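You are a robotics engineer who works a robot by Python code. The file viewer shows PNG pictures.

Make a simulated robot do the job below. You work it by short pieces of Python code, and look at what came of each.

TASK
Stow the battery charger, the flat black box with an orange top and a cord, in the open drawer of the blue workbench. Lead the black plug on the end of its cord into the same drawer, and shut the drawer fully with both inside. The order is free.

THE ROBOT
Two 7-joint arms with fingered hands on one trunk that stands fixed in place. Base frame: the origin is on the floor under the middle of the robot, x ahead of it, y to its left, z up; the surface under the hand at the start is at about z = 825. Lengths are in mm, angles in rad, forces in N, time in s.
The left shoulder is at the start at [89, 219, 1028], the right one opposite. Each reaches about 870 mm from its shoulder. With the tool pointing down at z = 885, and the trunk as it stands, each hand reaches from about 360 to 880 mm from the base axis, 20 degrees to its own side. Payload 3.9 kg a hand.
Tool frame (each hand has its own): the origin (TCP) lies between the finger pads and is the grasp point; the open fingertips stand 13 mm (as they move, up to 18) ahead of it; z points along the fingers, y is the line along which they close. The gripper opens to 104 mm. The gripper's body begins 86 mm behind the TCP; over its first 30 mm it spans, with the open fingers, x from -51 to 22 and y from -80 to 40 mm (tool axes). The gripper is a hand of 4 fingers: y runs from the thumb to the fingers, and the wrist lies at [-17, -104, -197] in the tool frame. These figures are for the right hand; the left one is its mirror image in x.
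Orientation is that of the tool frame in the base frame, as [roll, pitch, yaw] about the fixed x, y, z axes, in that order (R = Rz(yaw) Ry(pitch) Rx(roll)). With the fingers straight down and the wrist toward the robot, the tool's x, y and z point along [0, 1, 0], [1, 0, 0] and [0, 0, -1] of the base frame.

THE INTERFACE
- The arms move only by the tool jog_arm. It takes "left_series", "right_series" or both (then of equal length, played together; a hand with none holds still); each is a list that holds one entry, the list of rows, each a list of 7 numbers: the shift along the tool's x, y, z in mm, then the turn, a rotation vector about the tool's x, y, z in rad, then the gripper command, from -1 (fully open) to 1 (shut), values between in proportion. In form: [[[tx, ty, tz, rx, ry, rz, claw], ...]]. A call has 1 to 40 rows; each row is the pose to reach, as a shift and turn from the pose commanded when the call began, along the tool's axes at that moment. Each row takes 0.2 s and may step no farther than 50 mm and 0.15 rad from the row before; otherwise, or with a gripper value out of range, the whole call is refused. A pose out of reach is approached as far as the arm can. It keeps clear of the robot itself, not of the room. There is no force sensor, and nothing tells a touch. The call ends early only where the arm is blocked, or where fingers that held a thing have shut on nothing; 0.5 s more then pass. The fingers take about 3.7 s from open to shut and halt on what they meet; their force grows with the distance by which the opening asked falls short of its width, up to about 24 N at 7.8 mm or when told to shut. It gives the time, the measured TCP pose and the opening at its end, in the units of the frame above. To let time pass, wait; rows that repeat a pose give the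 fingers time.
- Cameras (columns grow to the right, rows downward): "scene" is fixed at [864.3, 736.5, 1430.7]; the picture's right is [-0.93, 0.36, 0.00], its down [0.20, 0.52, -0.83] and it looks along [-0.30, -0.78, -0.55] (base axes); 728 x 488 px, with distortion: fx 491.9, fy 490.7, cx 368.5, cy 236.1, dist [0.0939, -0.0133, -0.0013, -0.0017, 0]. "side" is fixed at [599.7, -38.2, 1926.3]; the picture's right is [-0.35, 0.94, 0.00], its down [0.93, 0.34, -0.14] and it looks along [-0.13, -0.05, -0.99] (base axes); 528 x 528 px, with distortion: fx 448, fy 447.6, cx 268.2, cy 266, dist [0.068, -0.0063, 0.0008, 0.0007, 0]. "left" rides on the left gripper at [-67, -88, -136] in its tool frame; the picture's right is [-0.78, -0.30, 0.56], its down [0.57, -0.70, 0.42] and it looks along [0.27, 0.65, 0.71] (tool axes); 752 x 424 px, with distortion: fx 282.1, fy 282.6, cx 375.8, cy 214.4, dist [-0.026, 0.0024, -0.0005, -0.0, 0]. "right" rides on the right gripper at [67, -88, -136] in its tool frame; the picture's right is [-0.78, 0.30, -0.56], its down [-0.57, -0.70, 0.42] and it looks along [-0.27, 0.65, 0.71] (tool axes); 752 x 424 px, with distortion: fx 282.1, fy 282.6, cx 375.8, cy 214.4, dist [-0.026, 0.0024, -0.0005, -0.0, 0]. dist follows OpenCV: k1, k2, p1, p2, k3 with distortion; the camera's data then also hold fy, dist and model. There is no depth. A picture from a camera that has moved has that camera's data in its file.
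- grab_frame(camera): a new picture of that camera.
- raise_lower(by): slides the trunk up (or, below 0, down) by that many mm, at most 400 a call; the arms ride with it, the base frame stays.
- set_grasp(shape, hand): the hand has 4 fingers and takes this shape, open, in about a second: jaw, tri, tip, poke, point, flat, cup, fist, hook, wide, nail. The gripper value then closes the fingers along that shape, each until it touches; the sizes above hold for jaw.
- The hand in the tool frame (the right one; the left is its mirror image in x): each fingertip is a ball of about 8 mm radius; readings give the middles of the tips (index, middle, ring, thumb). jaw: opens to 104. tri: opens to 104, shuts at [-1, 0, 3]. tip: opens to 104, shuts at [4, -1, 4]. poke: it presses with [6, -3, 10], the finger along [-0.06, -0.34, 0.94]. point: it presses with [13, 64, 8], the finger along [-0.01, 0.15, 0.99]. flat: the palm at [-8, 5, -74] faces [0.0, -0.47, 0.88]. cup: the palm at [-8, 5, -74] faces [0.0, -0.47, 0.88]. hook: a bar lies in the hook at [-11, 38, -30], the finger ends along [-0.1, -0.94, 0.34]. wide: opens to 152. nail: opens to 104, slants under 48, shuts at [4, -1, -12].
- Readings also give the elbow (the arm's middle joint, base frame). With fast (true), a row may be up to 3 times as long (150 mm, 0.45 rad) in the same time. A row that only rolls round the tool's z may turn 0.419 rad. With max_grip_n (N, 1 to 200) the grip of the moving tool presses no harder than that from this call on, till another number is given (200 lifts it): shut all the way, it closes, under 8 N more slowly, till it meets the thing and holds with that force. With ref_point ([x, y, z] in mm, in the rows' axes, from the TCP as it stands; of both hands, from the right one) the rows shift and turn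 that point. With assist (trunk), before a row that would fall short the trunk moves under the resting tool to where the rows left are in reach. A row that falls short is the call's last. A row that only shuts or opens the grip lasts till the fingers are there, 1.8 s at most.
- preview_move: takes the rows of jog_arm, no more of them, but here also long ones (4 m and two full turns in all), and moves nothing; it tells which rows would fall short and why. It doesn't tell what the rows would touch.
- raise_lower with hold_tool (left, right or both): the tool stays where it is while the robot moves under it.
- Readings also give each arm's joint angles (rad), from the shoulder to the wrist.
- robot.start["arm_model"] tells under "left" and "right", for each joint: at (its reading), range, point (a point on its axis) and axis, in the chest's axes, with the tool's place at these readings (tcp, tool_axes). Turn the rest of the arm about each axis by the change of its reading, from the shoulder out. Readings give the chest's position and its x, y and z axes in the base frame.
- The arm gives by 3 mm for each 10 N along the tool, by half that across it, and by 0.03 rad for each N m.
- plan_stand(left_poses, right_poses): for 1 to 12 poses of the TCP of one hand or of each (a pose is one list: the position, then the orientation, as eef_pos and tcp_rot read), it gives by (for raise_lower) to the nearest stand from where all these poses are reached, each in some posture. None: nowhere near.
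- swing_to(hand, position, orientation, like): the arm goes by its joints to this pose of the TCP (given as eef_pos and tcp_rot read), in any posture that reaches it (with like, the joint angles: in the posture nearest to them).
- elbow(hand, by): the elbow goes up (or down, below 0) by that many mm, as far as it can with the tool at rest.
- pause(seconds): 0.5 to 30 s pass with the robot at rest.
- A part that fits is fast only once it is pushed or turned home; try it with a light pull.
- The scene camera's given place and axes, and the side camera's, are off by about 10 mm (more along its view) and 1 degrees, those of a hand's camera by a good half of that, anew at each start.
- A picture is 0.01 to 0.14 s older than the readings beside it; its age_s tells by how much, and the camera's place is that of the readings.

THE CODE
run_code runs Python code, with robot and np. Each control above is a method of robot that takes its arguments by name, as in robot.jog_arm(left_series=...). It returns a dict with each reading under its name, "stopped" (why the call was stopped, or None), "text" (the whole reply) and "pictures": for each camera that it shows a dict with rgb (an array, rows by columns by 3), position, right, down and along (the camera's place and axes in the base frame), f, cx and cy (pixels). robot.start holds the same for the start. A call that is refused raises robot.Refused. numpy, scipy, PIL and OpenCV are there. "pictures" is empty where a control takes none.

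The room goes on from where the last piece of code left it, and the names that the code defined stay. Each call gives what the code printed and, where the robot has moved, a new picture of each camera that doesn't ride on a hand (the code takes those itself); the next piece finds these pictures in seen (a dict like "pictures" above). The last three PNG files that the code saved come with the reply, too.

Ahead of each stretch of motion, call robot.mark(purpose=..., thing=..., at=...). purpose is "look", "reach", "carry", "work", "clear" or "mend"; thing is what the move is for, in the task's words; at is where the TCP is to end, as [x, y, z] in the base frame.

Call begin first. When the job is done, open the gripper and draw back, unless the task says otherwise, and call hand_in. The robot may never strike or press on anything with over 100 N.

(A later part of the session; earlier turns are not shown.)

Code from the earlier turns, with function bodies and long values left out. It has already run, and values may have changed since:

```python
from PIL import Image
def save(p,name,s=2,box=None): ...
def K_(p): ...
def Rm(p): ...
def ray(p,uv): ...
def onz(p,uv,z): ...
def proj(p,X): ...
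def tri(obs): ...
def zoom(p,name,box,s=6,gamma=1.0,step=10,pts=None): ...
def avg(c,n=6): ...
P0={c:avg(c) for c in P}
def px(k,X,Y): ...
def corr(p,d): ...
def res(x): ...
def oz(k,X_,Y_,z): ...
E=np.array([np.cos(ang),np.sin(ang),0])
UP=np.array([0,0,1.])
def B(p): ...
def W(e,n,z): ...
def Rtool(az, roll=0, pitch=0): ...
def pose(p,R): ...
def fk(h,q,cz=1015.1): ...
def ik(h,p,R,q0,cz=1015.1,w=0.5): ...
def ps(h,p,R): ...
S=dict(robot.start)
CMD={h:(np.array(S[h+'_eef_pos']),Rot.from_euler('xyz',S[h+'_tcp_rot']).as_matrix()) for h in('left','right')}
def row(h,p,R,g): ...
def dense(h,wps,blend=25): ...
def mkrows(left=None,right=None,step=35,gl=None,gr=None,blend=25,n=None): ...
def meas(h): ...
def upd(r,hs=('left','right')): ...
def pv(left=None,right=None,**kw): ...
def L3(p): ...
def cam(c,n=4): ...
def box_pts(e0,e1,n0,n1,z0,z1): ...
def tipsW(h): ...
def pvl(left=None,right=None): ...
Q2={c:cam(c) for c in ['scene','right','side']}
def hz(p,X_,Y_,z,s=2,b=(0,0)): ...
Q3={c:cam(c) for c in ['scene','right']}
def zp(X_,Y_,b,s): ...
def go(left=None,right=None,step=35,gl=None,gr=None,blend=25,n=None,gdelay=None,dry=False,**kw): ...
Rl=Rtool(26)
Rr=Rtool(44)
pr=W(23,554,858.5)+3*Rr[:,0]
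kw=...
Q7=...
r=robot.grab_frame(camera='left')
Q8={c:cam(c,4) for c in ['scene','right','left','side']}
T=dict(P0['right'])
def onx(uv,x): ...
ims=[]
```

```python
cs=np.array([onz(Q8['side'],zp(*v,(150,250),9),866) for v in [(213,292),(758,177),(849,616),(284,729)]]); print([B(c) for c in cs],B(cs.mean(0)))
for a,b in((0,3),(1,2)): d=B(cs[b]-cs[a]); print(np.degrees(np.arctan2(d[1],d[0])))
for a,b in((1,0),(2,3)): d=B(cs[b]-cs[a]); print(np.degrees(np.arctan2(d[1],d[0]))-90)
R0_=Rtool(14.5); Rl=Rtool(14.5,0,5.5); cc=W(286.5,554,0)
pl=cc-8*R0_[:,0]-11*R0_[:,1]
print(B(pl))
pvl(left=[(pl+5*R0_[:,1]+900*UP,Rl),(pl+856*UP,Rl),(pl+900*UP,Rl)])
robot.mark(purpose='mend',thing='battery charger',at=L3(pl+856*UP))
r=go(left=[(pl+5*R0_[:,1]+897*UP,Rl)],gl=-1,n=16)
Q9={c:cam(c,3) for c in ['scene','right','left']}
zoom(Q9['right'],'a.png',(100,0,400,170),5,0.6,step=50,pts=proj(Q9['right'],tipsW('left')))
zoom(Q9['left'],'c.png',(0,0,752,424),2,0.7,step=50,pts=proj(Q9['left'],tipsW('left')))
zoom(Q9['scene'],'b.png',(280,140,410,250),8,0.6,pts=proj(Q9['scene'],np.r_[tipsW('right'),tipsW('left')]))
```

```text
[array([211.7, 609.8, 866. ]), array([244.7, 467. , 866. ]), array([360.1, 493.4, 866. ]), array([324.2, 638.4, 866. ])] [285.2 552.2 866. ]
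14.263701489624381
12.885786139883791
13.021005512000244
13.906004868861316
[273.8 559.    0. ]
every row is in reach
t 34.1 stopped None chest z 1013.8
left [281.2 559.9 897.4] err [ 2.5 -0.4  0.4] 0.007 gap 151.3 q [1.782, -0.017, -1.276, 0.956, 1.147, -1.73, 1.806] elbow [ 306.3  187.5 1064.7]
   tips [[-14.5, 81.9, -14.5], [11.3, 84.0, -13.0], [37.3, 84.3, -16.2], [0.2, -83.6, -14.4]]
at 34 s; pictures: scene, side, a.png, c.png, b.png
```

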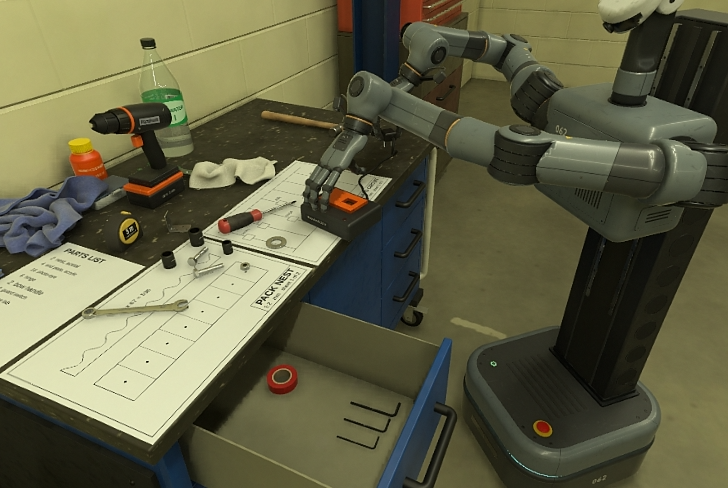

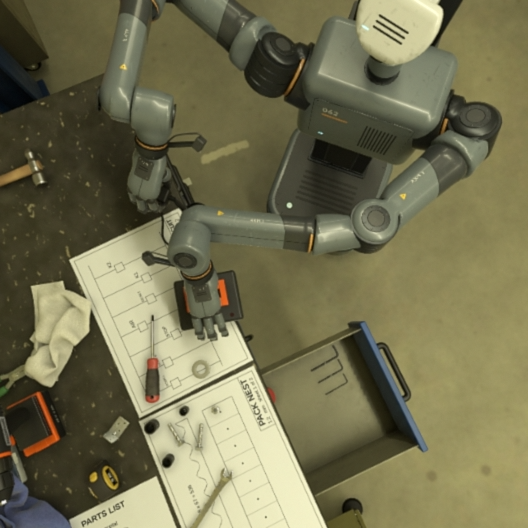

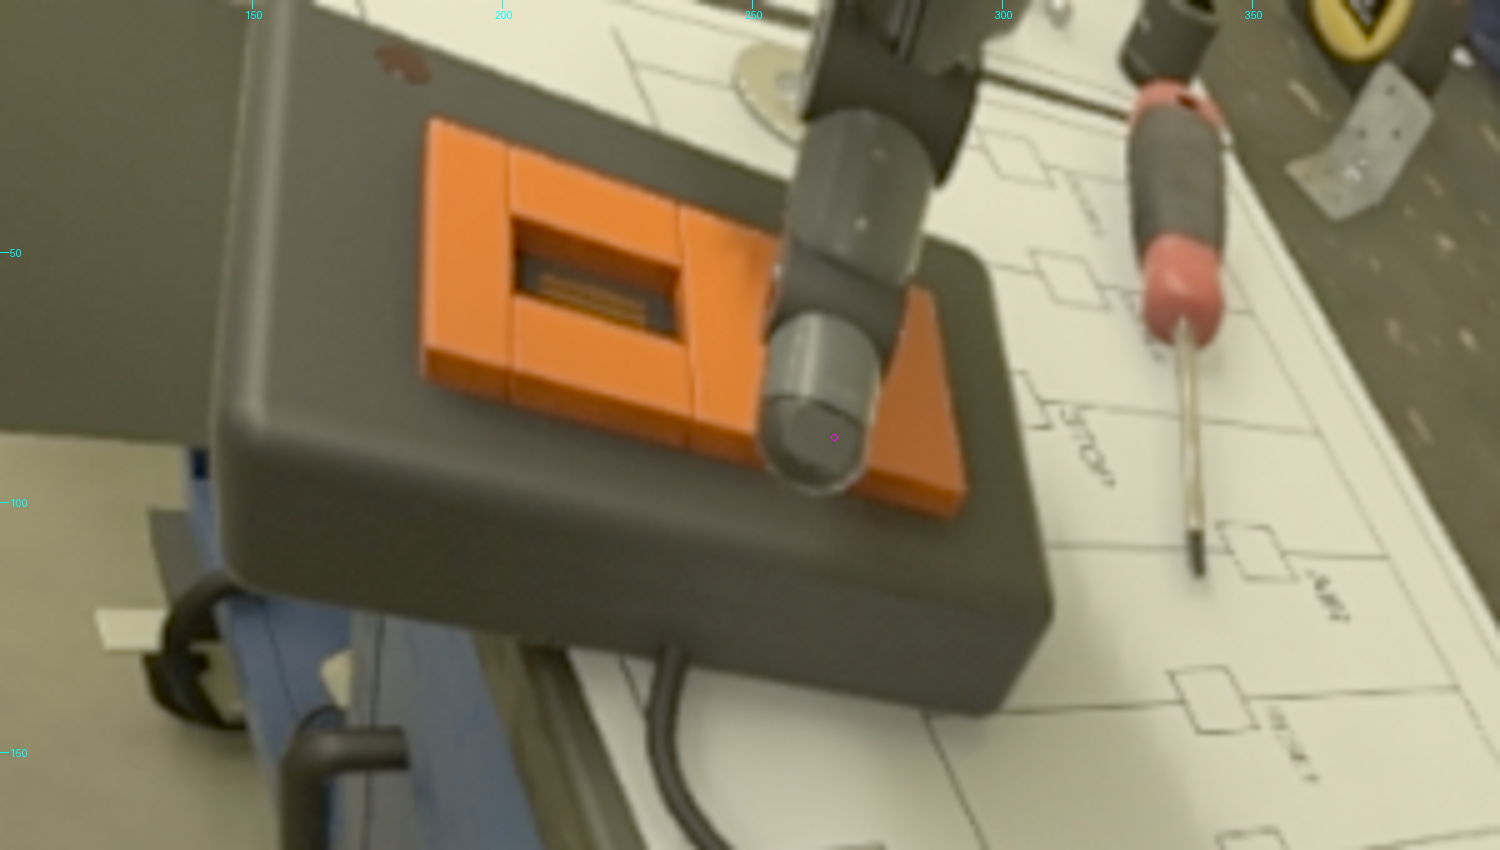

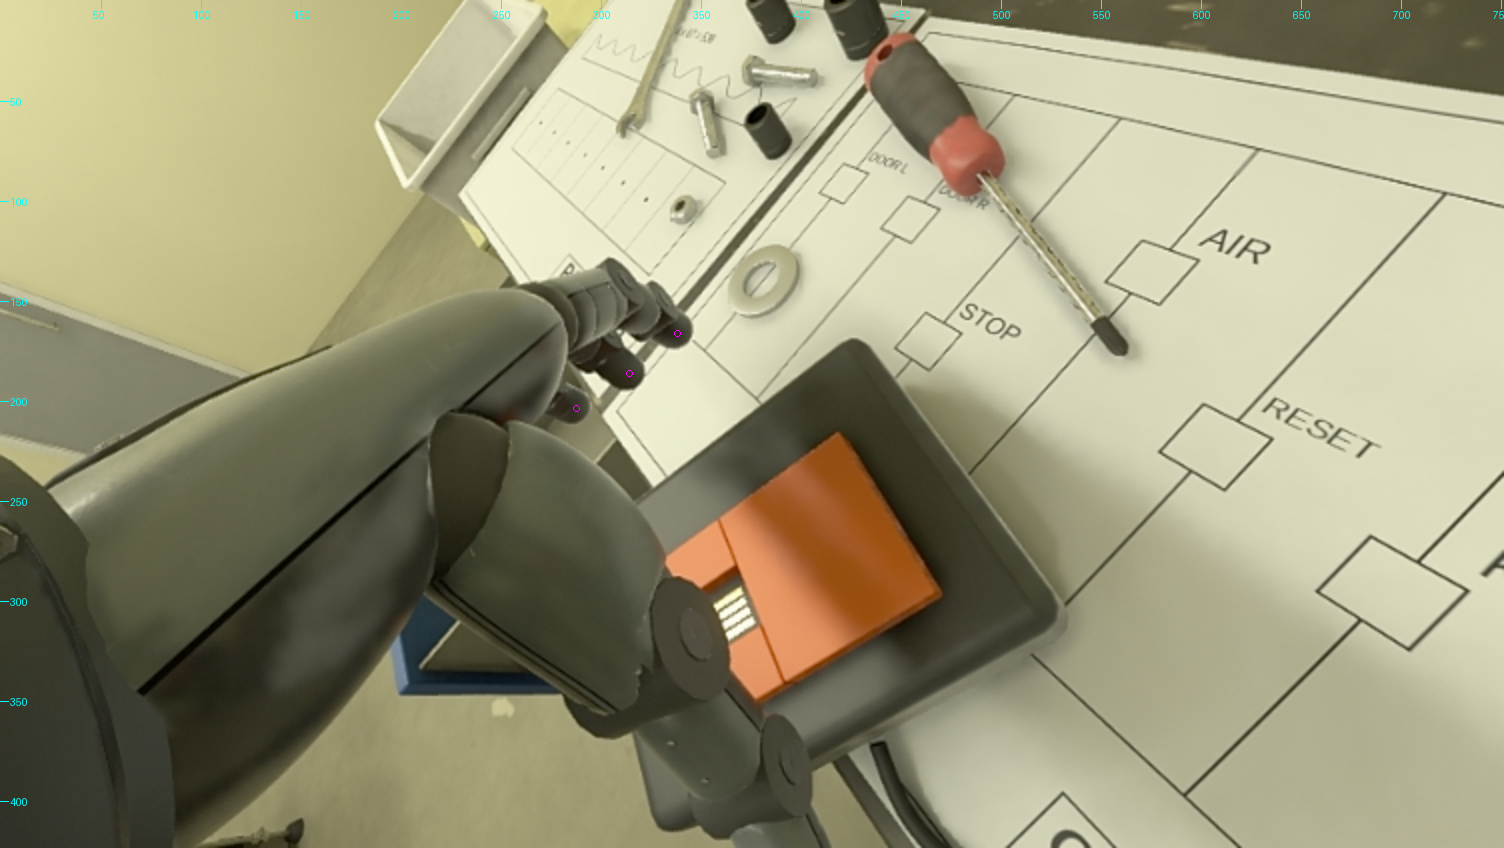

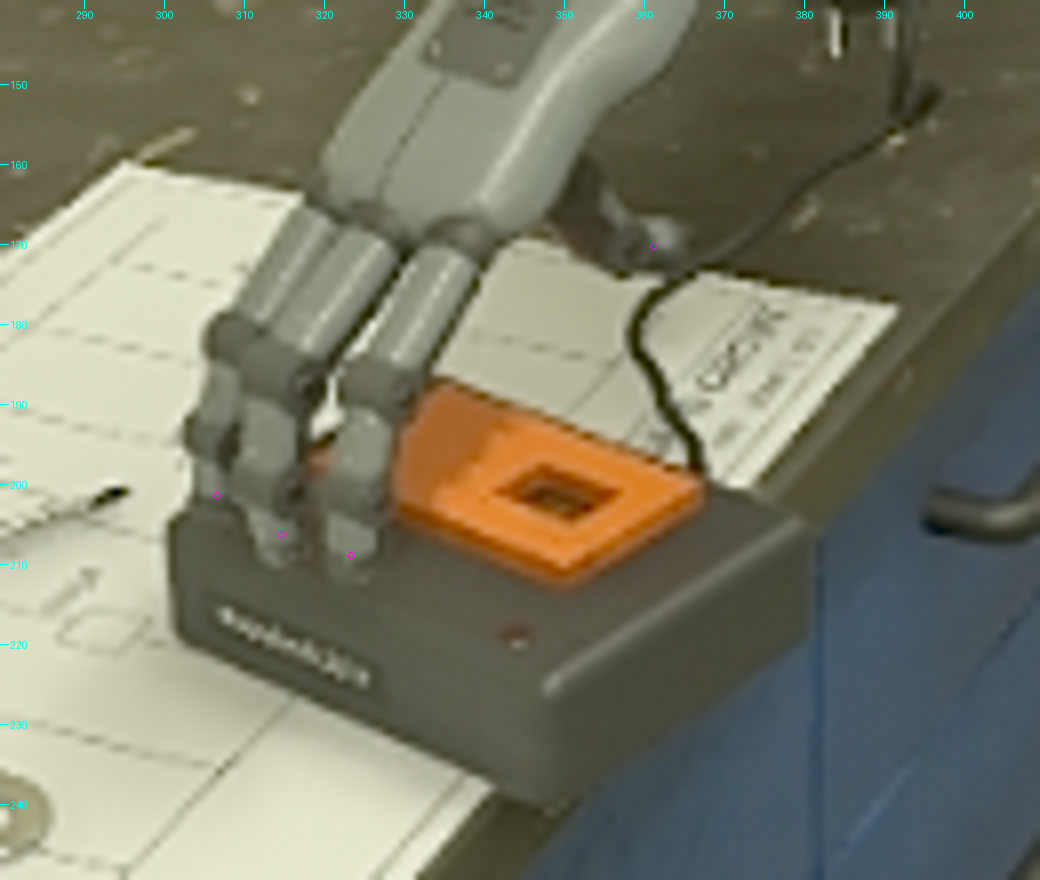

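```python
print('orange from left',hz(Q9['left'],839,431,877.5),hz(Q9['left'],942,592,877.5))
CMD['left']=(CMD['left'][0]+1.5*E,CMD['left'][1])
R0_=Rtool(13.5); Rl=Rtool(13.5,0,5.5); cc=W(286,553.5,0)
pl=cc-8*R0_[:,0]-11*R0_[:,1]
r=go(left=[(pl+2*R0_[:,1]+868*UP,Rl),(pl+852.5*UP,Rl)],step=14)
r=go(left=[CMD['left']],gl=1,n=1)
print([B(t) for t in tipsW('left')])
Q9={c:cam(c,2) for c in ['scene','right','left']}
zoom(Q9['right'],'a.png',(100,0,400,170),5,0.6,step=50,pts=proj(Q9['right'],tipsW('left')))
zoom(Q9['left'],'c.png',(0,0,752,424),2,0.7,step=50,pts=proj(Q9['left'],tipsW('left')))
zoom(Q9['scene'],'b.png',(280,140,410,250),8,0.6,pts=proj(Q9['scene'],np.r_[tipsW('right'),tipsW('left')]))
```

```text
orange from left [293.2 607.9 877.5] [233.6 594.1 877.5]
t 35.5 stopped None chest z 1013.7
left [273.5 557.3 852.4] err [ 0.1 -1.4 -0.1] 0.005 gap 151.3 q [1.758, -0.019, -1.381, 0.998, 1.197, -1.66, 1.897] elbow [ 308.3  187.3 1055.5]
   tips [[-14.5, 81.9, -14.5], [11.3, 84.0, -13.0], [37.3, 84.3, -16.2], [0.2, -83.6, -14.4]]
t 37.7 stopped None chest z 1013.7
left [273.3 558.9 855. ] err [-0.2  0.2  2.5] 0.005 gap 132.6 q [1.759, -0.024, -1.379, 0.984, 1.203, -1.663, 1.892] elbow [ 306.3  189.4 1055. ]
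   tips [[-14.7, 69.3, -6.3], [10.8, 69.1, -1.5], [36.5, 70.3, -6.9], [0.0, -69.2, -2.9]]
[array([337.5, 589.3, 854.3]), array([342.8, 564.3, 849.6]), array([350.4, 539.7, 854.8]), array([206.6, 543. , 864.8])]
at 38 s; pictures: scene, side, a.png, c.png, b.png
```

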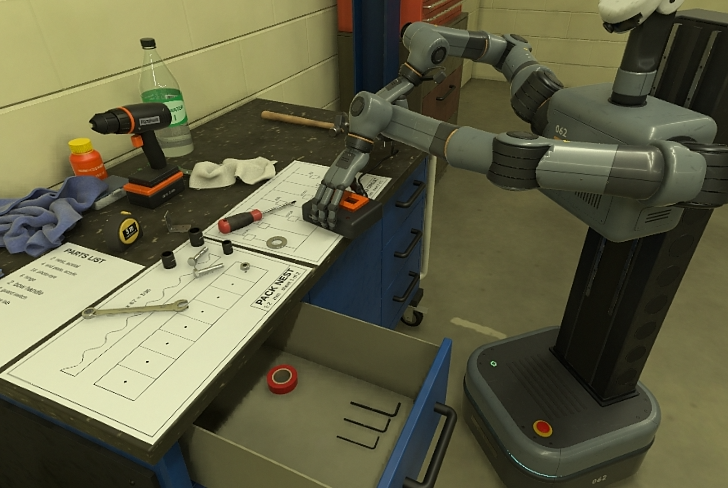

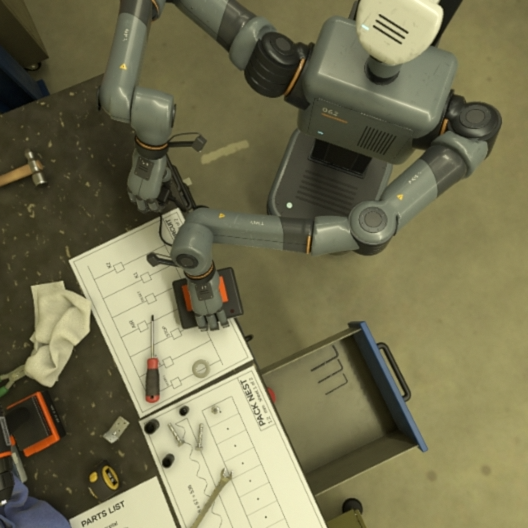

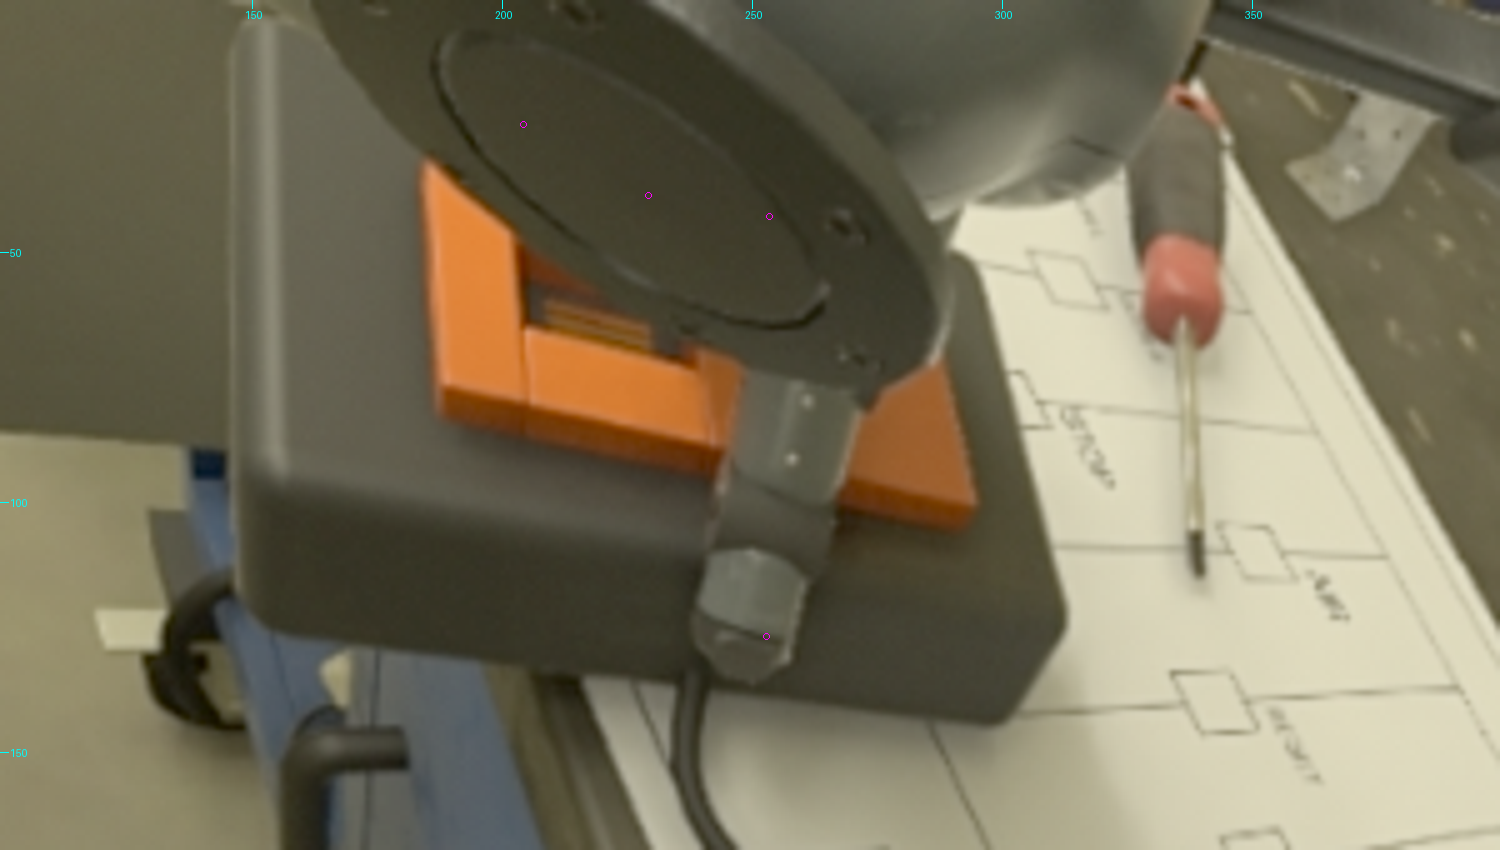

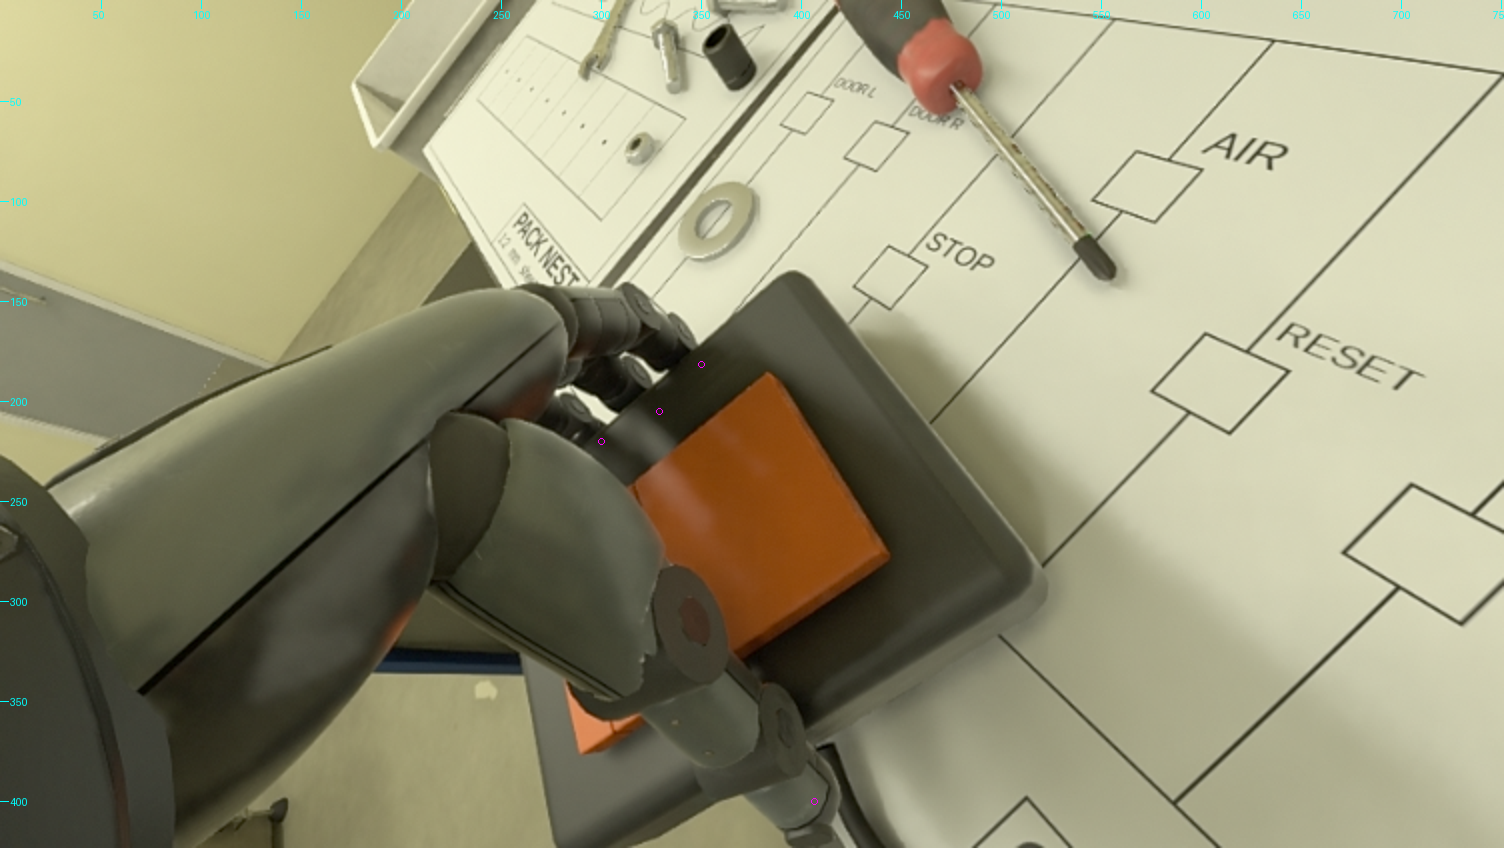

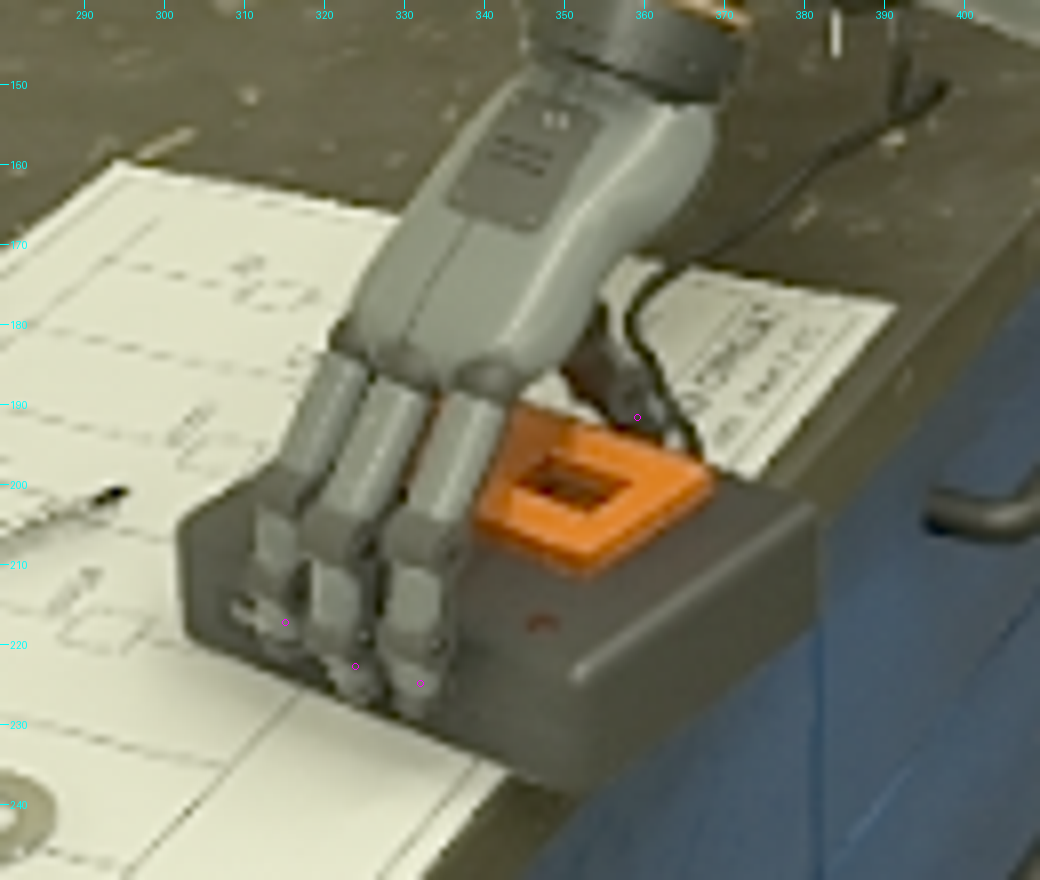

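```python
o=[hz(Q9['left'],*v,877.5) for v in [(769,371),(890,552),(580,747)]]; print(o)
o2=[hz(Q9['right'],*v,877.5,5,(100,0)) for v in [(443,384),(976,503)]]; print(o2)
print('plate height check',[hz(Q9['right'],962,530,z,5,(100,0)) for z in (868.5,869.5,870.5)],[hz(Q9['right'],437,417,z,5,(100,0)) for z in (868.5,869.5,870.5)])
t=tri([(Q9['left'],zp(890,552,(0,0),2)),(Q9['right'],zp(976,503,(100,0),5))]);print(B(t[0]),t[1])
t=tri([(Q9['left'],zp(580,747,(0,0),2)),(Q9['right'],zp(443,384,(100,0),5)),(Q9['scene'],zp(714,474,(280,140),8))]);print(B(t[0]),t[1])
a=np.degrees(np.arctan2(*(o[0]-o[1])[1::-1])); b=np.degrees(np.arctan2(*(o[1]-o[2])[1::-1]))-90; c_=np.degrees(np.arctan2(*(o2[1]-o2[0])[1::-1]))-90; print(a,b,c_)
azb=11.; R0_=Rtool(azb); Rl=Rtool(azb,-4,-12.5)
far=W(*o[0])   # plate corner on the finger side
cc=far-19.3*R0_[:,1]+49*R0_[:,0]; cc[2]=0; print('centre',B(cc))
pl=cc-6*R0_[:,0]-17*R0_[:,1]
print(B(pl),'wrist',B(pl+869*UP+Rl@[17,-104,-197]),'tips',[B(pl+869*UP+Rl@v) for v in ([-11,45,4],[11,45,4],[33,45,0.2],[0,-49,3])])
pvl(left=[(CMD['left'][0]+25*UP,Rtool(azb,-2,-4)),(pl+888*UP,Rl),(pl+869*UP,Rl),(pl+900*UP,Rl)])
```

```text
[array([291.2, 605.6, 877.5]), array([230.2, 595.4, 877.5]), array([251.9, 499.5, 877.5])]
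[array([248.6, 498.7, 877.5]), array([231.3, 592.1, 877.5])]
plate height check [array([232.2, 592.5, 868.5]), array([231.2, 591.8, 869.5]), array([230.3, 591.1, 870.5])] [array([250.2, 498.8, 868.5]), array([249.2, 498.5, 869.5]), array([248.1, 498.2, 870.5])]
[232.3 594.4 875. ] [1.3, 1.3]
[250.3 498.9 877.4] [1.7, 1.1, 1.2]
9.492782481345808 12.750025835816388 10.493673683707001
centre [281.6 553.8   0. ]
[263.8 556.5   0. ] wrist [ 127.7  500.7 1037.2] tips [array([305.7, 575.4, 875.6]), array([309.9, 553.8, 874.1]), array([313.3, 531.9, 876.2]), array([217.3, 548.4, 855.5])]
every row is in reach
at 38 s; pictures: scene, side
```

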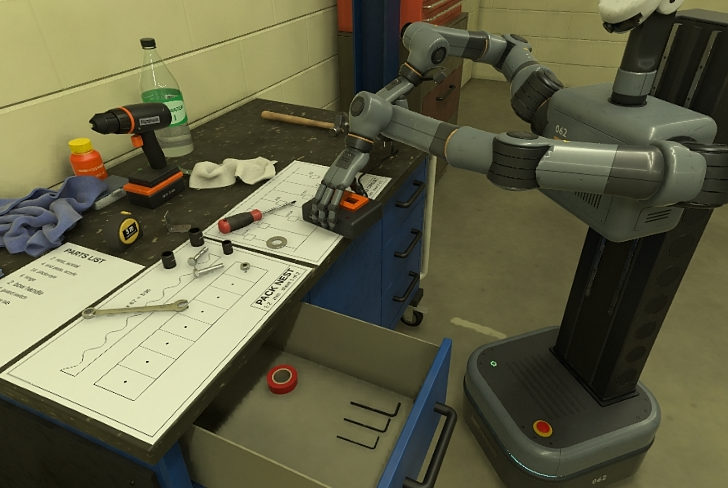

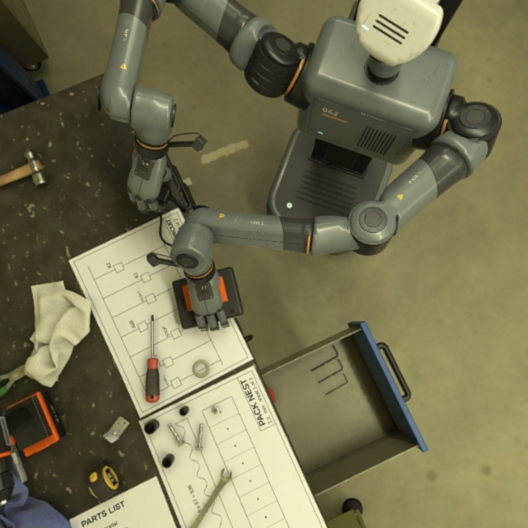

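```python
cc=W(280.7,553,0); pl=cc-6*R0_[:,0]-17.5*R0_[:,1]
robot.mark(purpose='mend',thing='battery charger',at=L3(pl+869*UP))
go(left=[CMD['left']],gl=-0.87,n=1)
go(left=[(CMD['left'][0]+18*UP,Rtool(azb,-2,-5)),(pl+877*UP,Rl)],gl=-0.22,n=12,gdelay={'left':6},blend=10)
print([B(t) for t in tipsW('left')])
Q9={c:cam(c,2) for c in ['scene','right','left']}
zoom(Q9['right'],'a.png',(100,0,400,170),5,0.6,step=50,pts=proj(Q9['right'],tipsW('left')))
zoom(Q9['left'],'c.png',(0,0,752,424),2,0.7,step=50,pts=proj(Q9['left'],tipsW('left')))
zoom(Q9['scene'],'b.png',(280,140,410,250),8,0.6,pts=proj(Q9['scene'],np.r_[tipsW('right'),tipsW('left')]))
```

```text
t 42.9 stopped None chest z 1013.7
left [273.7 558.7 854.6] err [0.2 0.  2.1] 0.003 gap 130.3 q [1.759, -0.026, -1.382, 0.986, 1.199, -1.665, 1.894] elbow [ 306.3  189.4 1055. ]
   tips [[-13.8, 72.5, -8.3], [11.1, 75.0, -6.1], [36.2, 75.7, -11.2], [-2.6, -59.9, -2.7]]
t 45.9 stopped None chest z 1013.8
left [263.7 554.9 877.5] err [ 1.3 -0.7  0.5] 0.003 gap 100.7 q [1.962, -0.033, -1.641, 1.141, 1.255, -1.66, 2.173] elbow [ 284.1  187.6 1100.9]
   tips [[-11.7, 55.9, 3.3], [10.7, 52.9, 4.4], [33.6, 54.0, 0.1], [0.1, -56.8, 1.8]]
[array([315.8, 576.3, 887. ]), array([317.4, 554. , 883.8]), array([322. , 531.3, 886.6]), array([209.4, 545.1, 863.6])]
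at 46 s; pictures: scene, side, a.png, c.png, b.png
```

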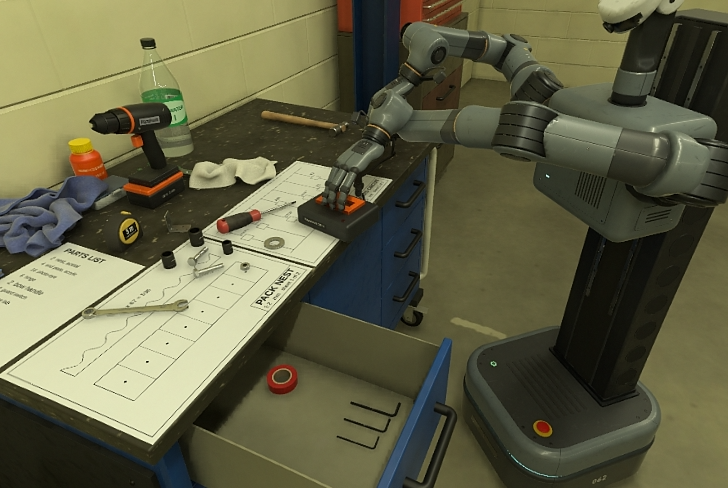

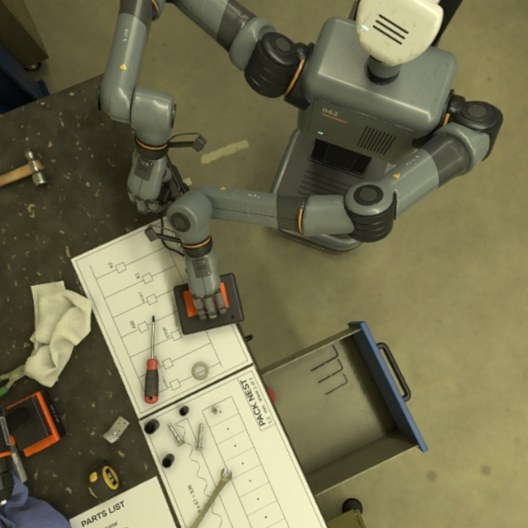

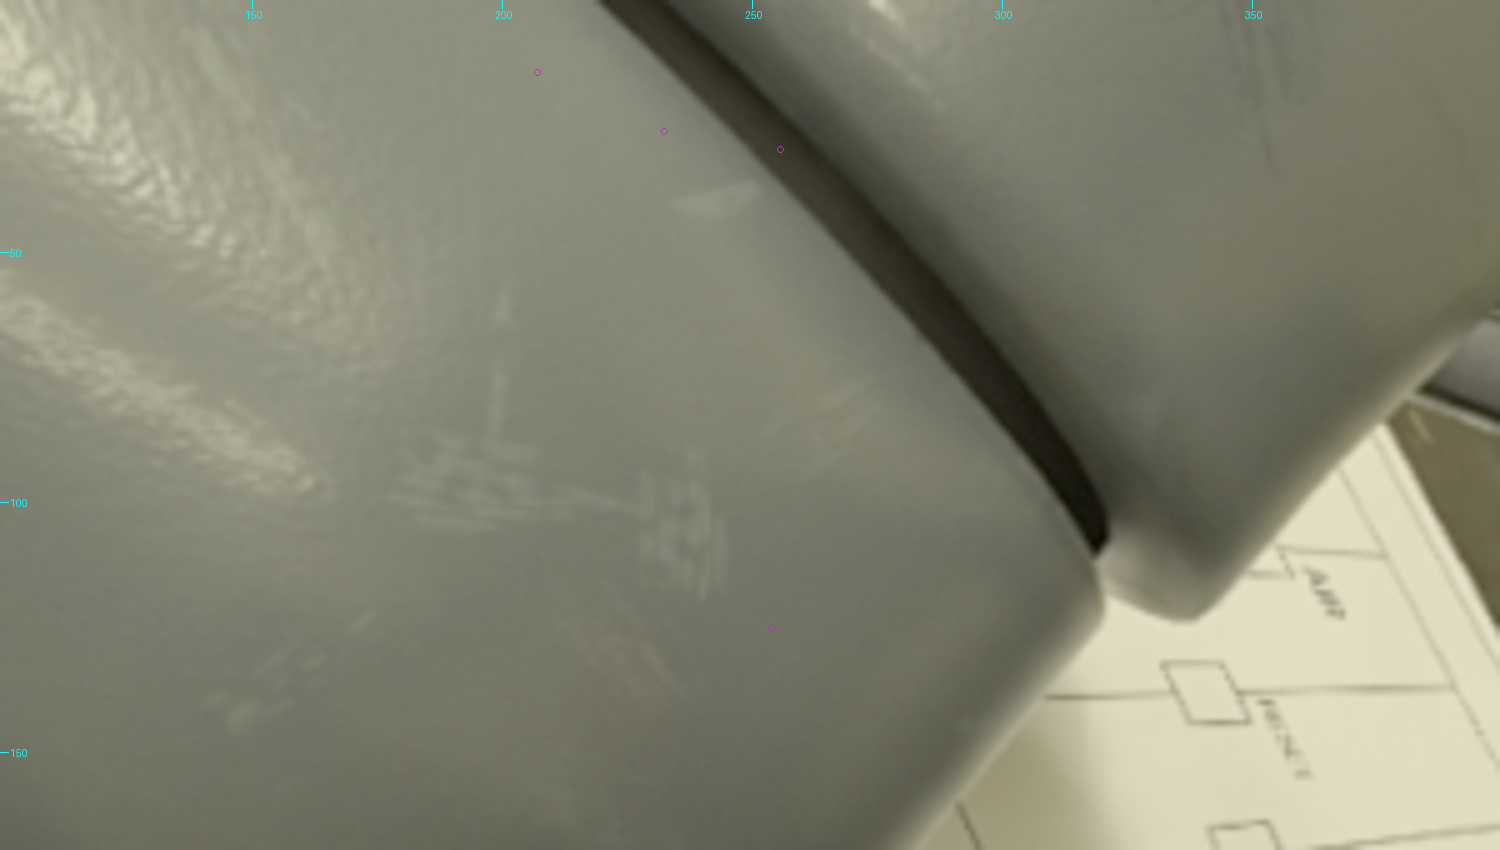

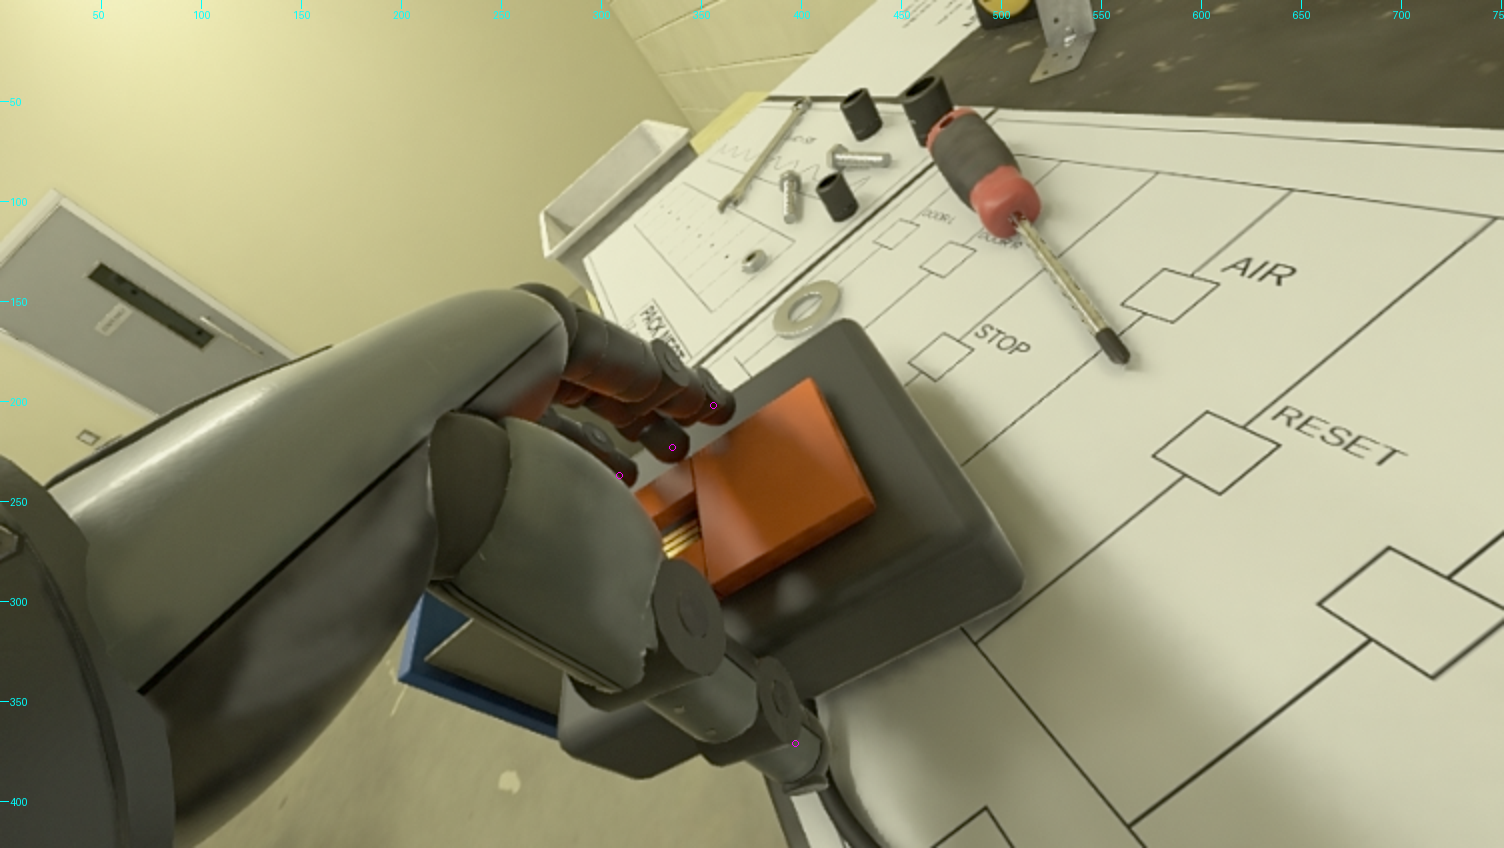

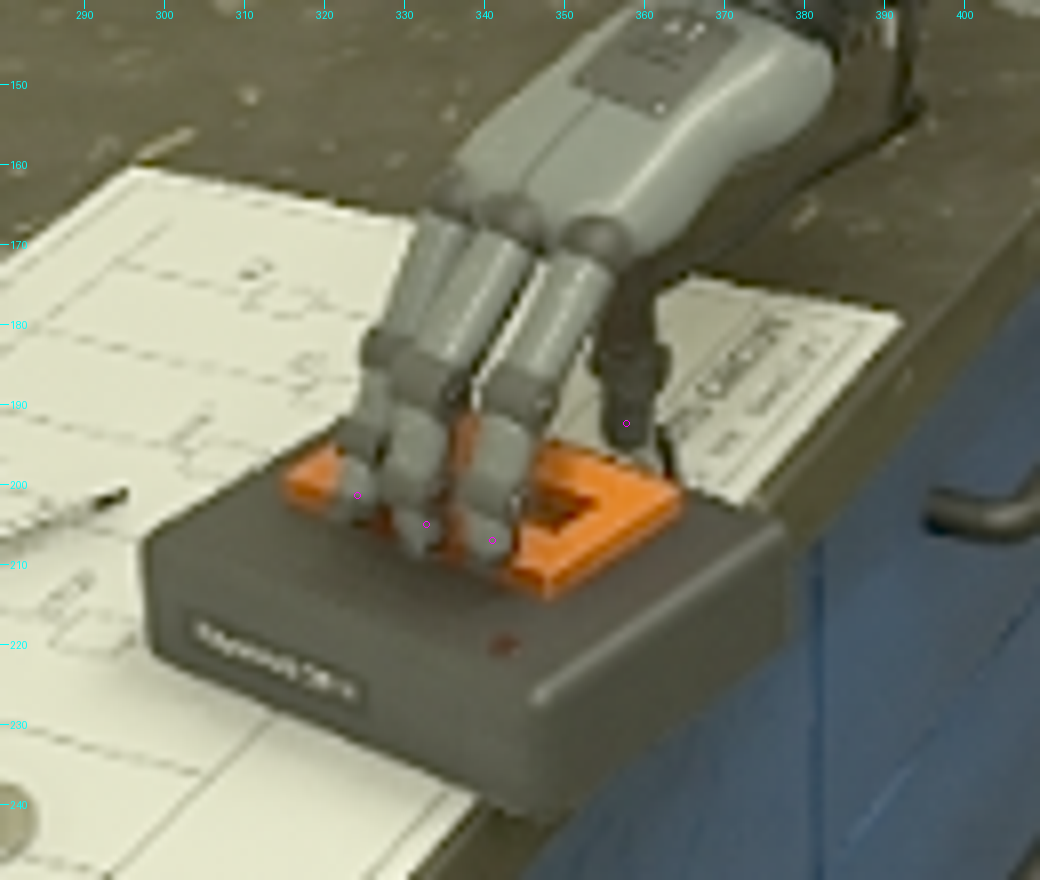

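```python
o=[hz(Q9['left'],*v,877.5) for v in [(811,376),(877,502),(692,458)]]; print(o)
o3=[hz(Q9['scene'],*v,877.5,8,(280,140)) for v in [(281,484),(547,579),(684,487)]]; print(o3)
Q9['side']=cam('side',3)
zoom(Q9['side'],'c.png',(150,250,270,350),9,0.6)
print(np.degrees(np.arctan2(*(o[0]-o[1])[1::-1])),np.degrees(np.arctan2(*(o[0]-o[2])[1::-1]))-90,np.degrees(np.arctan2(*(o3[0]-o3[1])[1::-1]))-90)
```

```text
[array([303.8, 610.2, 877.5]), array([240.2, 598.3, 877.5]), array([312.9, 557.3, 877.5])]
[array([304.6, 607.6, 877.5]), array([320.5, 515.7, 877.5]), array([259.2, 503.1, 877.5])]
10.597896697684217 9.760643632177889 9.81580834232102
at 46 s; pictures: c.png
```

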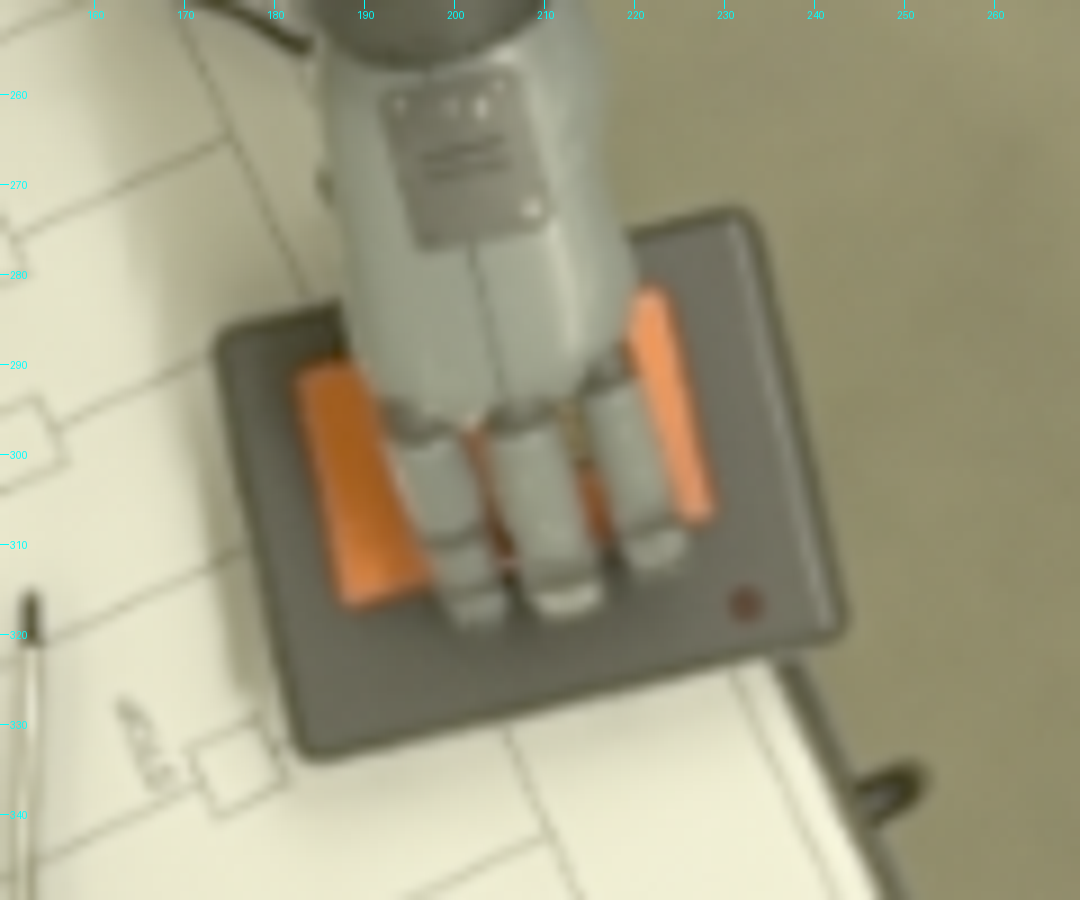

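```python
azb=10.3; R0_=Rtool(azb); Rl=Rtool(azb,-4,-12.5)
cc=W(291.3,556,0); pl=cc-6*R0_[:,0]-18*R0_[:,1]
go(left=[(pl+875*UP,Rl),(pl+868.5*UP,Rl)],n=4,blend=5)
print([B(t) for t in tipsW('left')])
go(left=[CMD['left']],gl=1,n=1)
print([B(t) for t in tipsW('left')])
Q9={c:cam(c,2) for c in ['scene','left']}
zoom(Q9['left'],'c.png',(0,0,752,424),2,0.7,step=50,pts=proj(Q9['left'],tipsW('left')))
zoom(Q9['scene'],'b.png',(280,140,410,250),8,0.6,pts=proj(Q9['scene'],np.r_[tipsW('right'),tipsW('left')]))
```

```text
t 47.1 stopped None chest z 1014.9
left [271.  559.6 871. ] err [-1.5  0.9  2.5] 0.005 gap 91.5 q [1.944, -0.044, -1.655, 1.112, 1.243, -1.648, 2.166] elbow [ 282.3  189.9 1091.8]
   tips [[-12.2, 53.8, 3.7], [11.0, 54.6, 3.9], [33.6, 54.5, 0.5], [0.1, -56.8, 1.8]]
[array([321.3, 580.7, 880. ]), array([326.3, 558.1, 878.4]), array([329.6, 535.6, 880.1]), array([216.7, 550.4, 856.8])]
t 52.0 stopped None chest z 1014.8
left [272.1 558.7 874.5] err [-0.4  0.   6. ] 0.017 gap 68.6 q [1.951, -0.047, -1.658, 1.105, 1.239, -1.656, 2.161] elbow [ 279.4  186.9 1098. ]
   tips [[-9.5, 31.3, 3.9], [10.6, 31.8, 2.6], [32.7, 30.4, 0.8], [0.1, -61.5, 1.0]]
[array([301.3, 573.5, 878.6]), array([305.1, 553.8, 878.7]), array([307.4, 531.7, 878.7]), array([213.4, 548.7, 859.3])]
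at 52 s; pictures: scene, side, c.png, b.png
```

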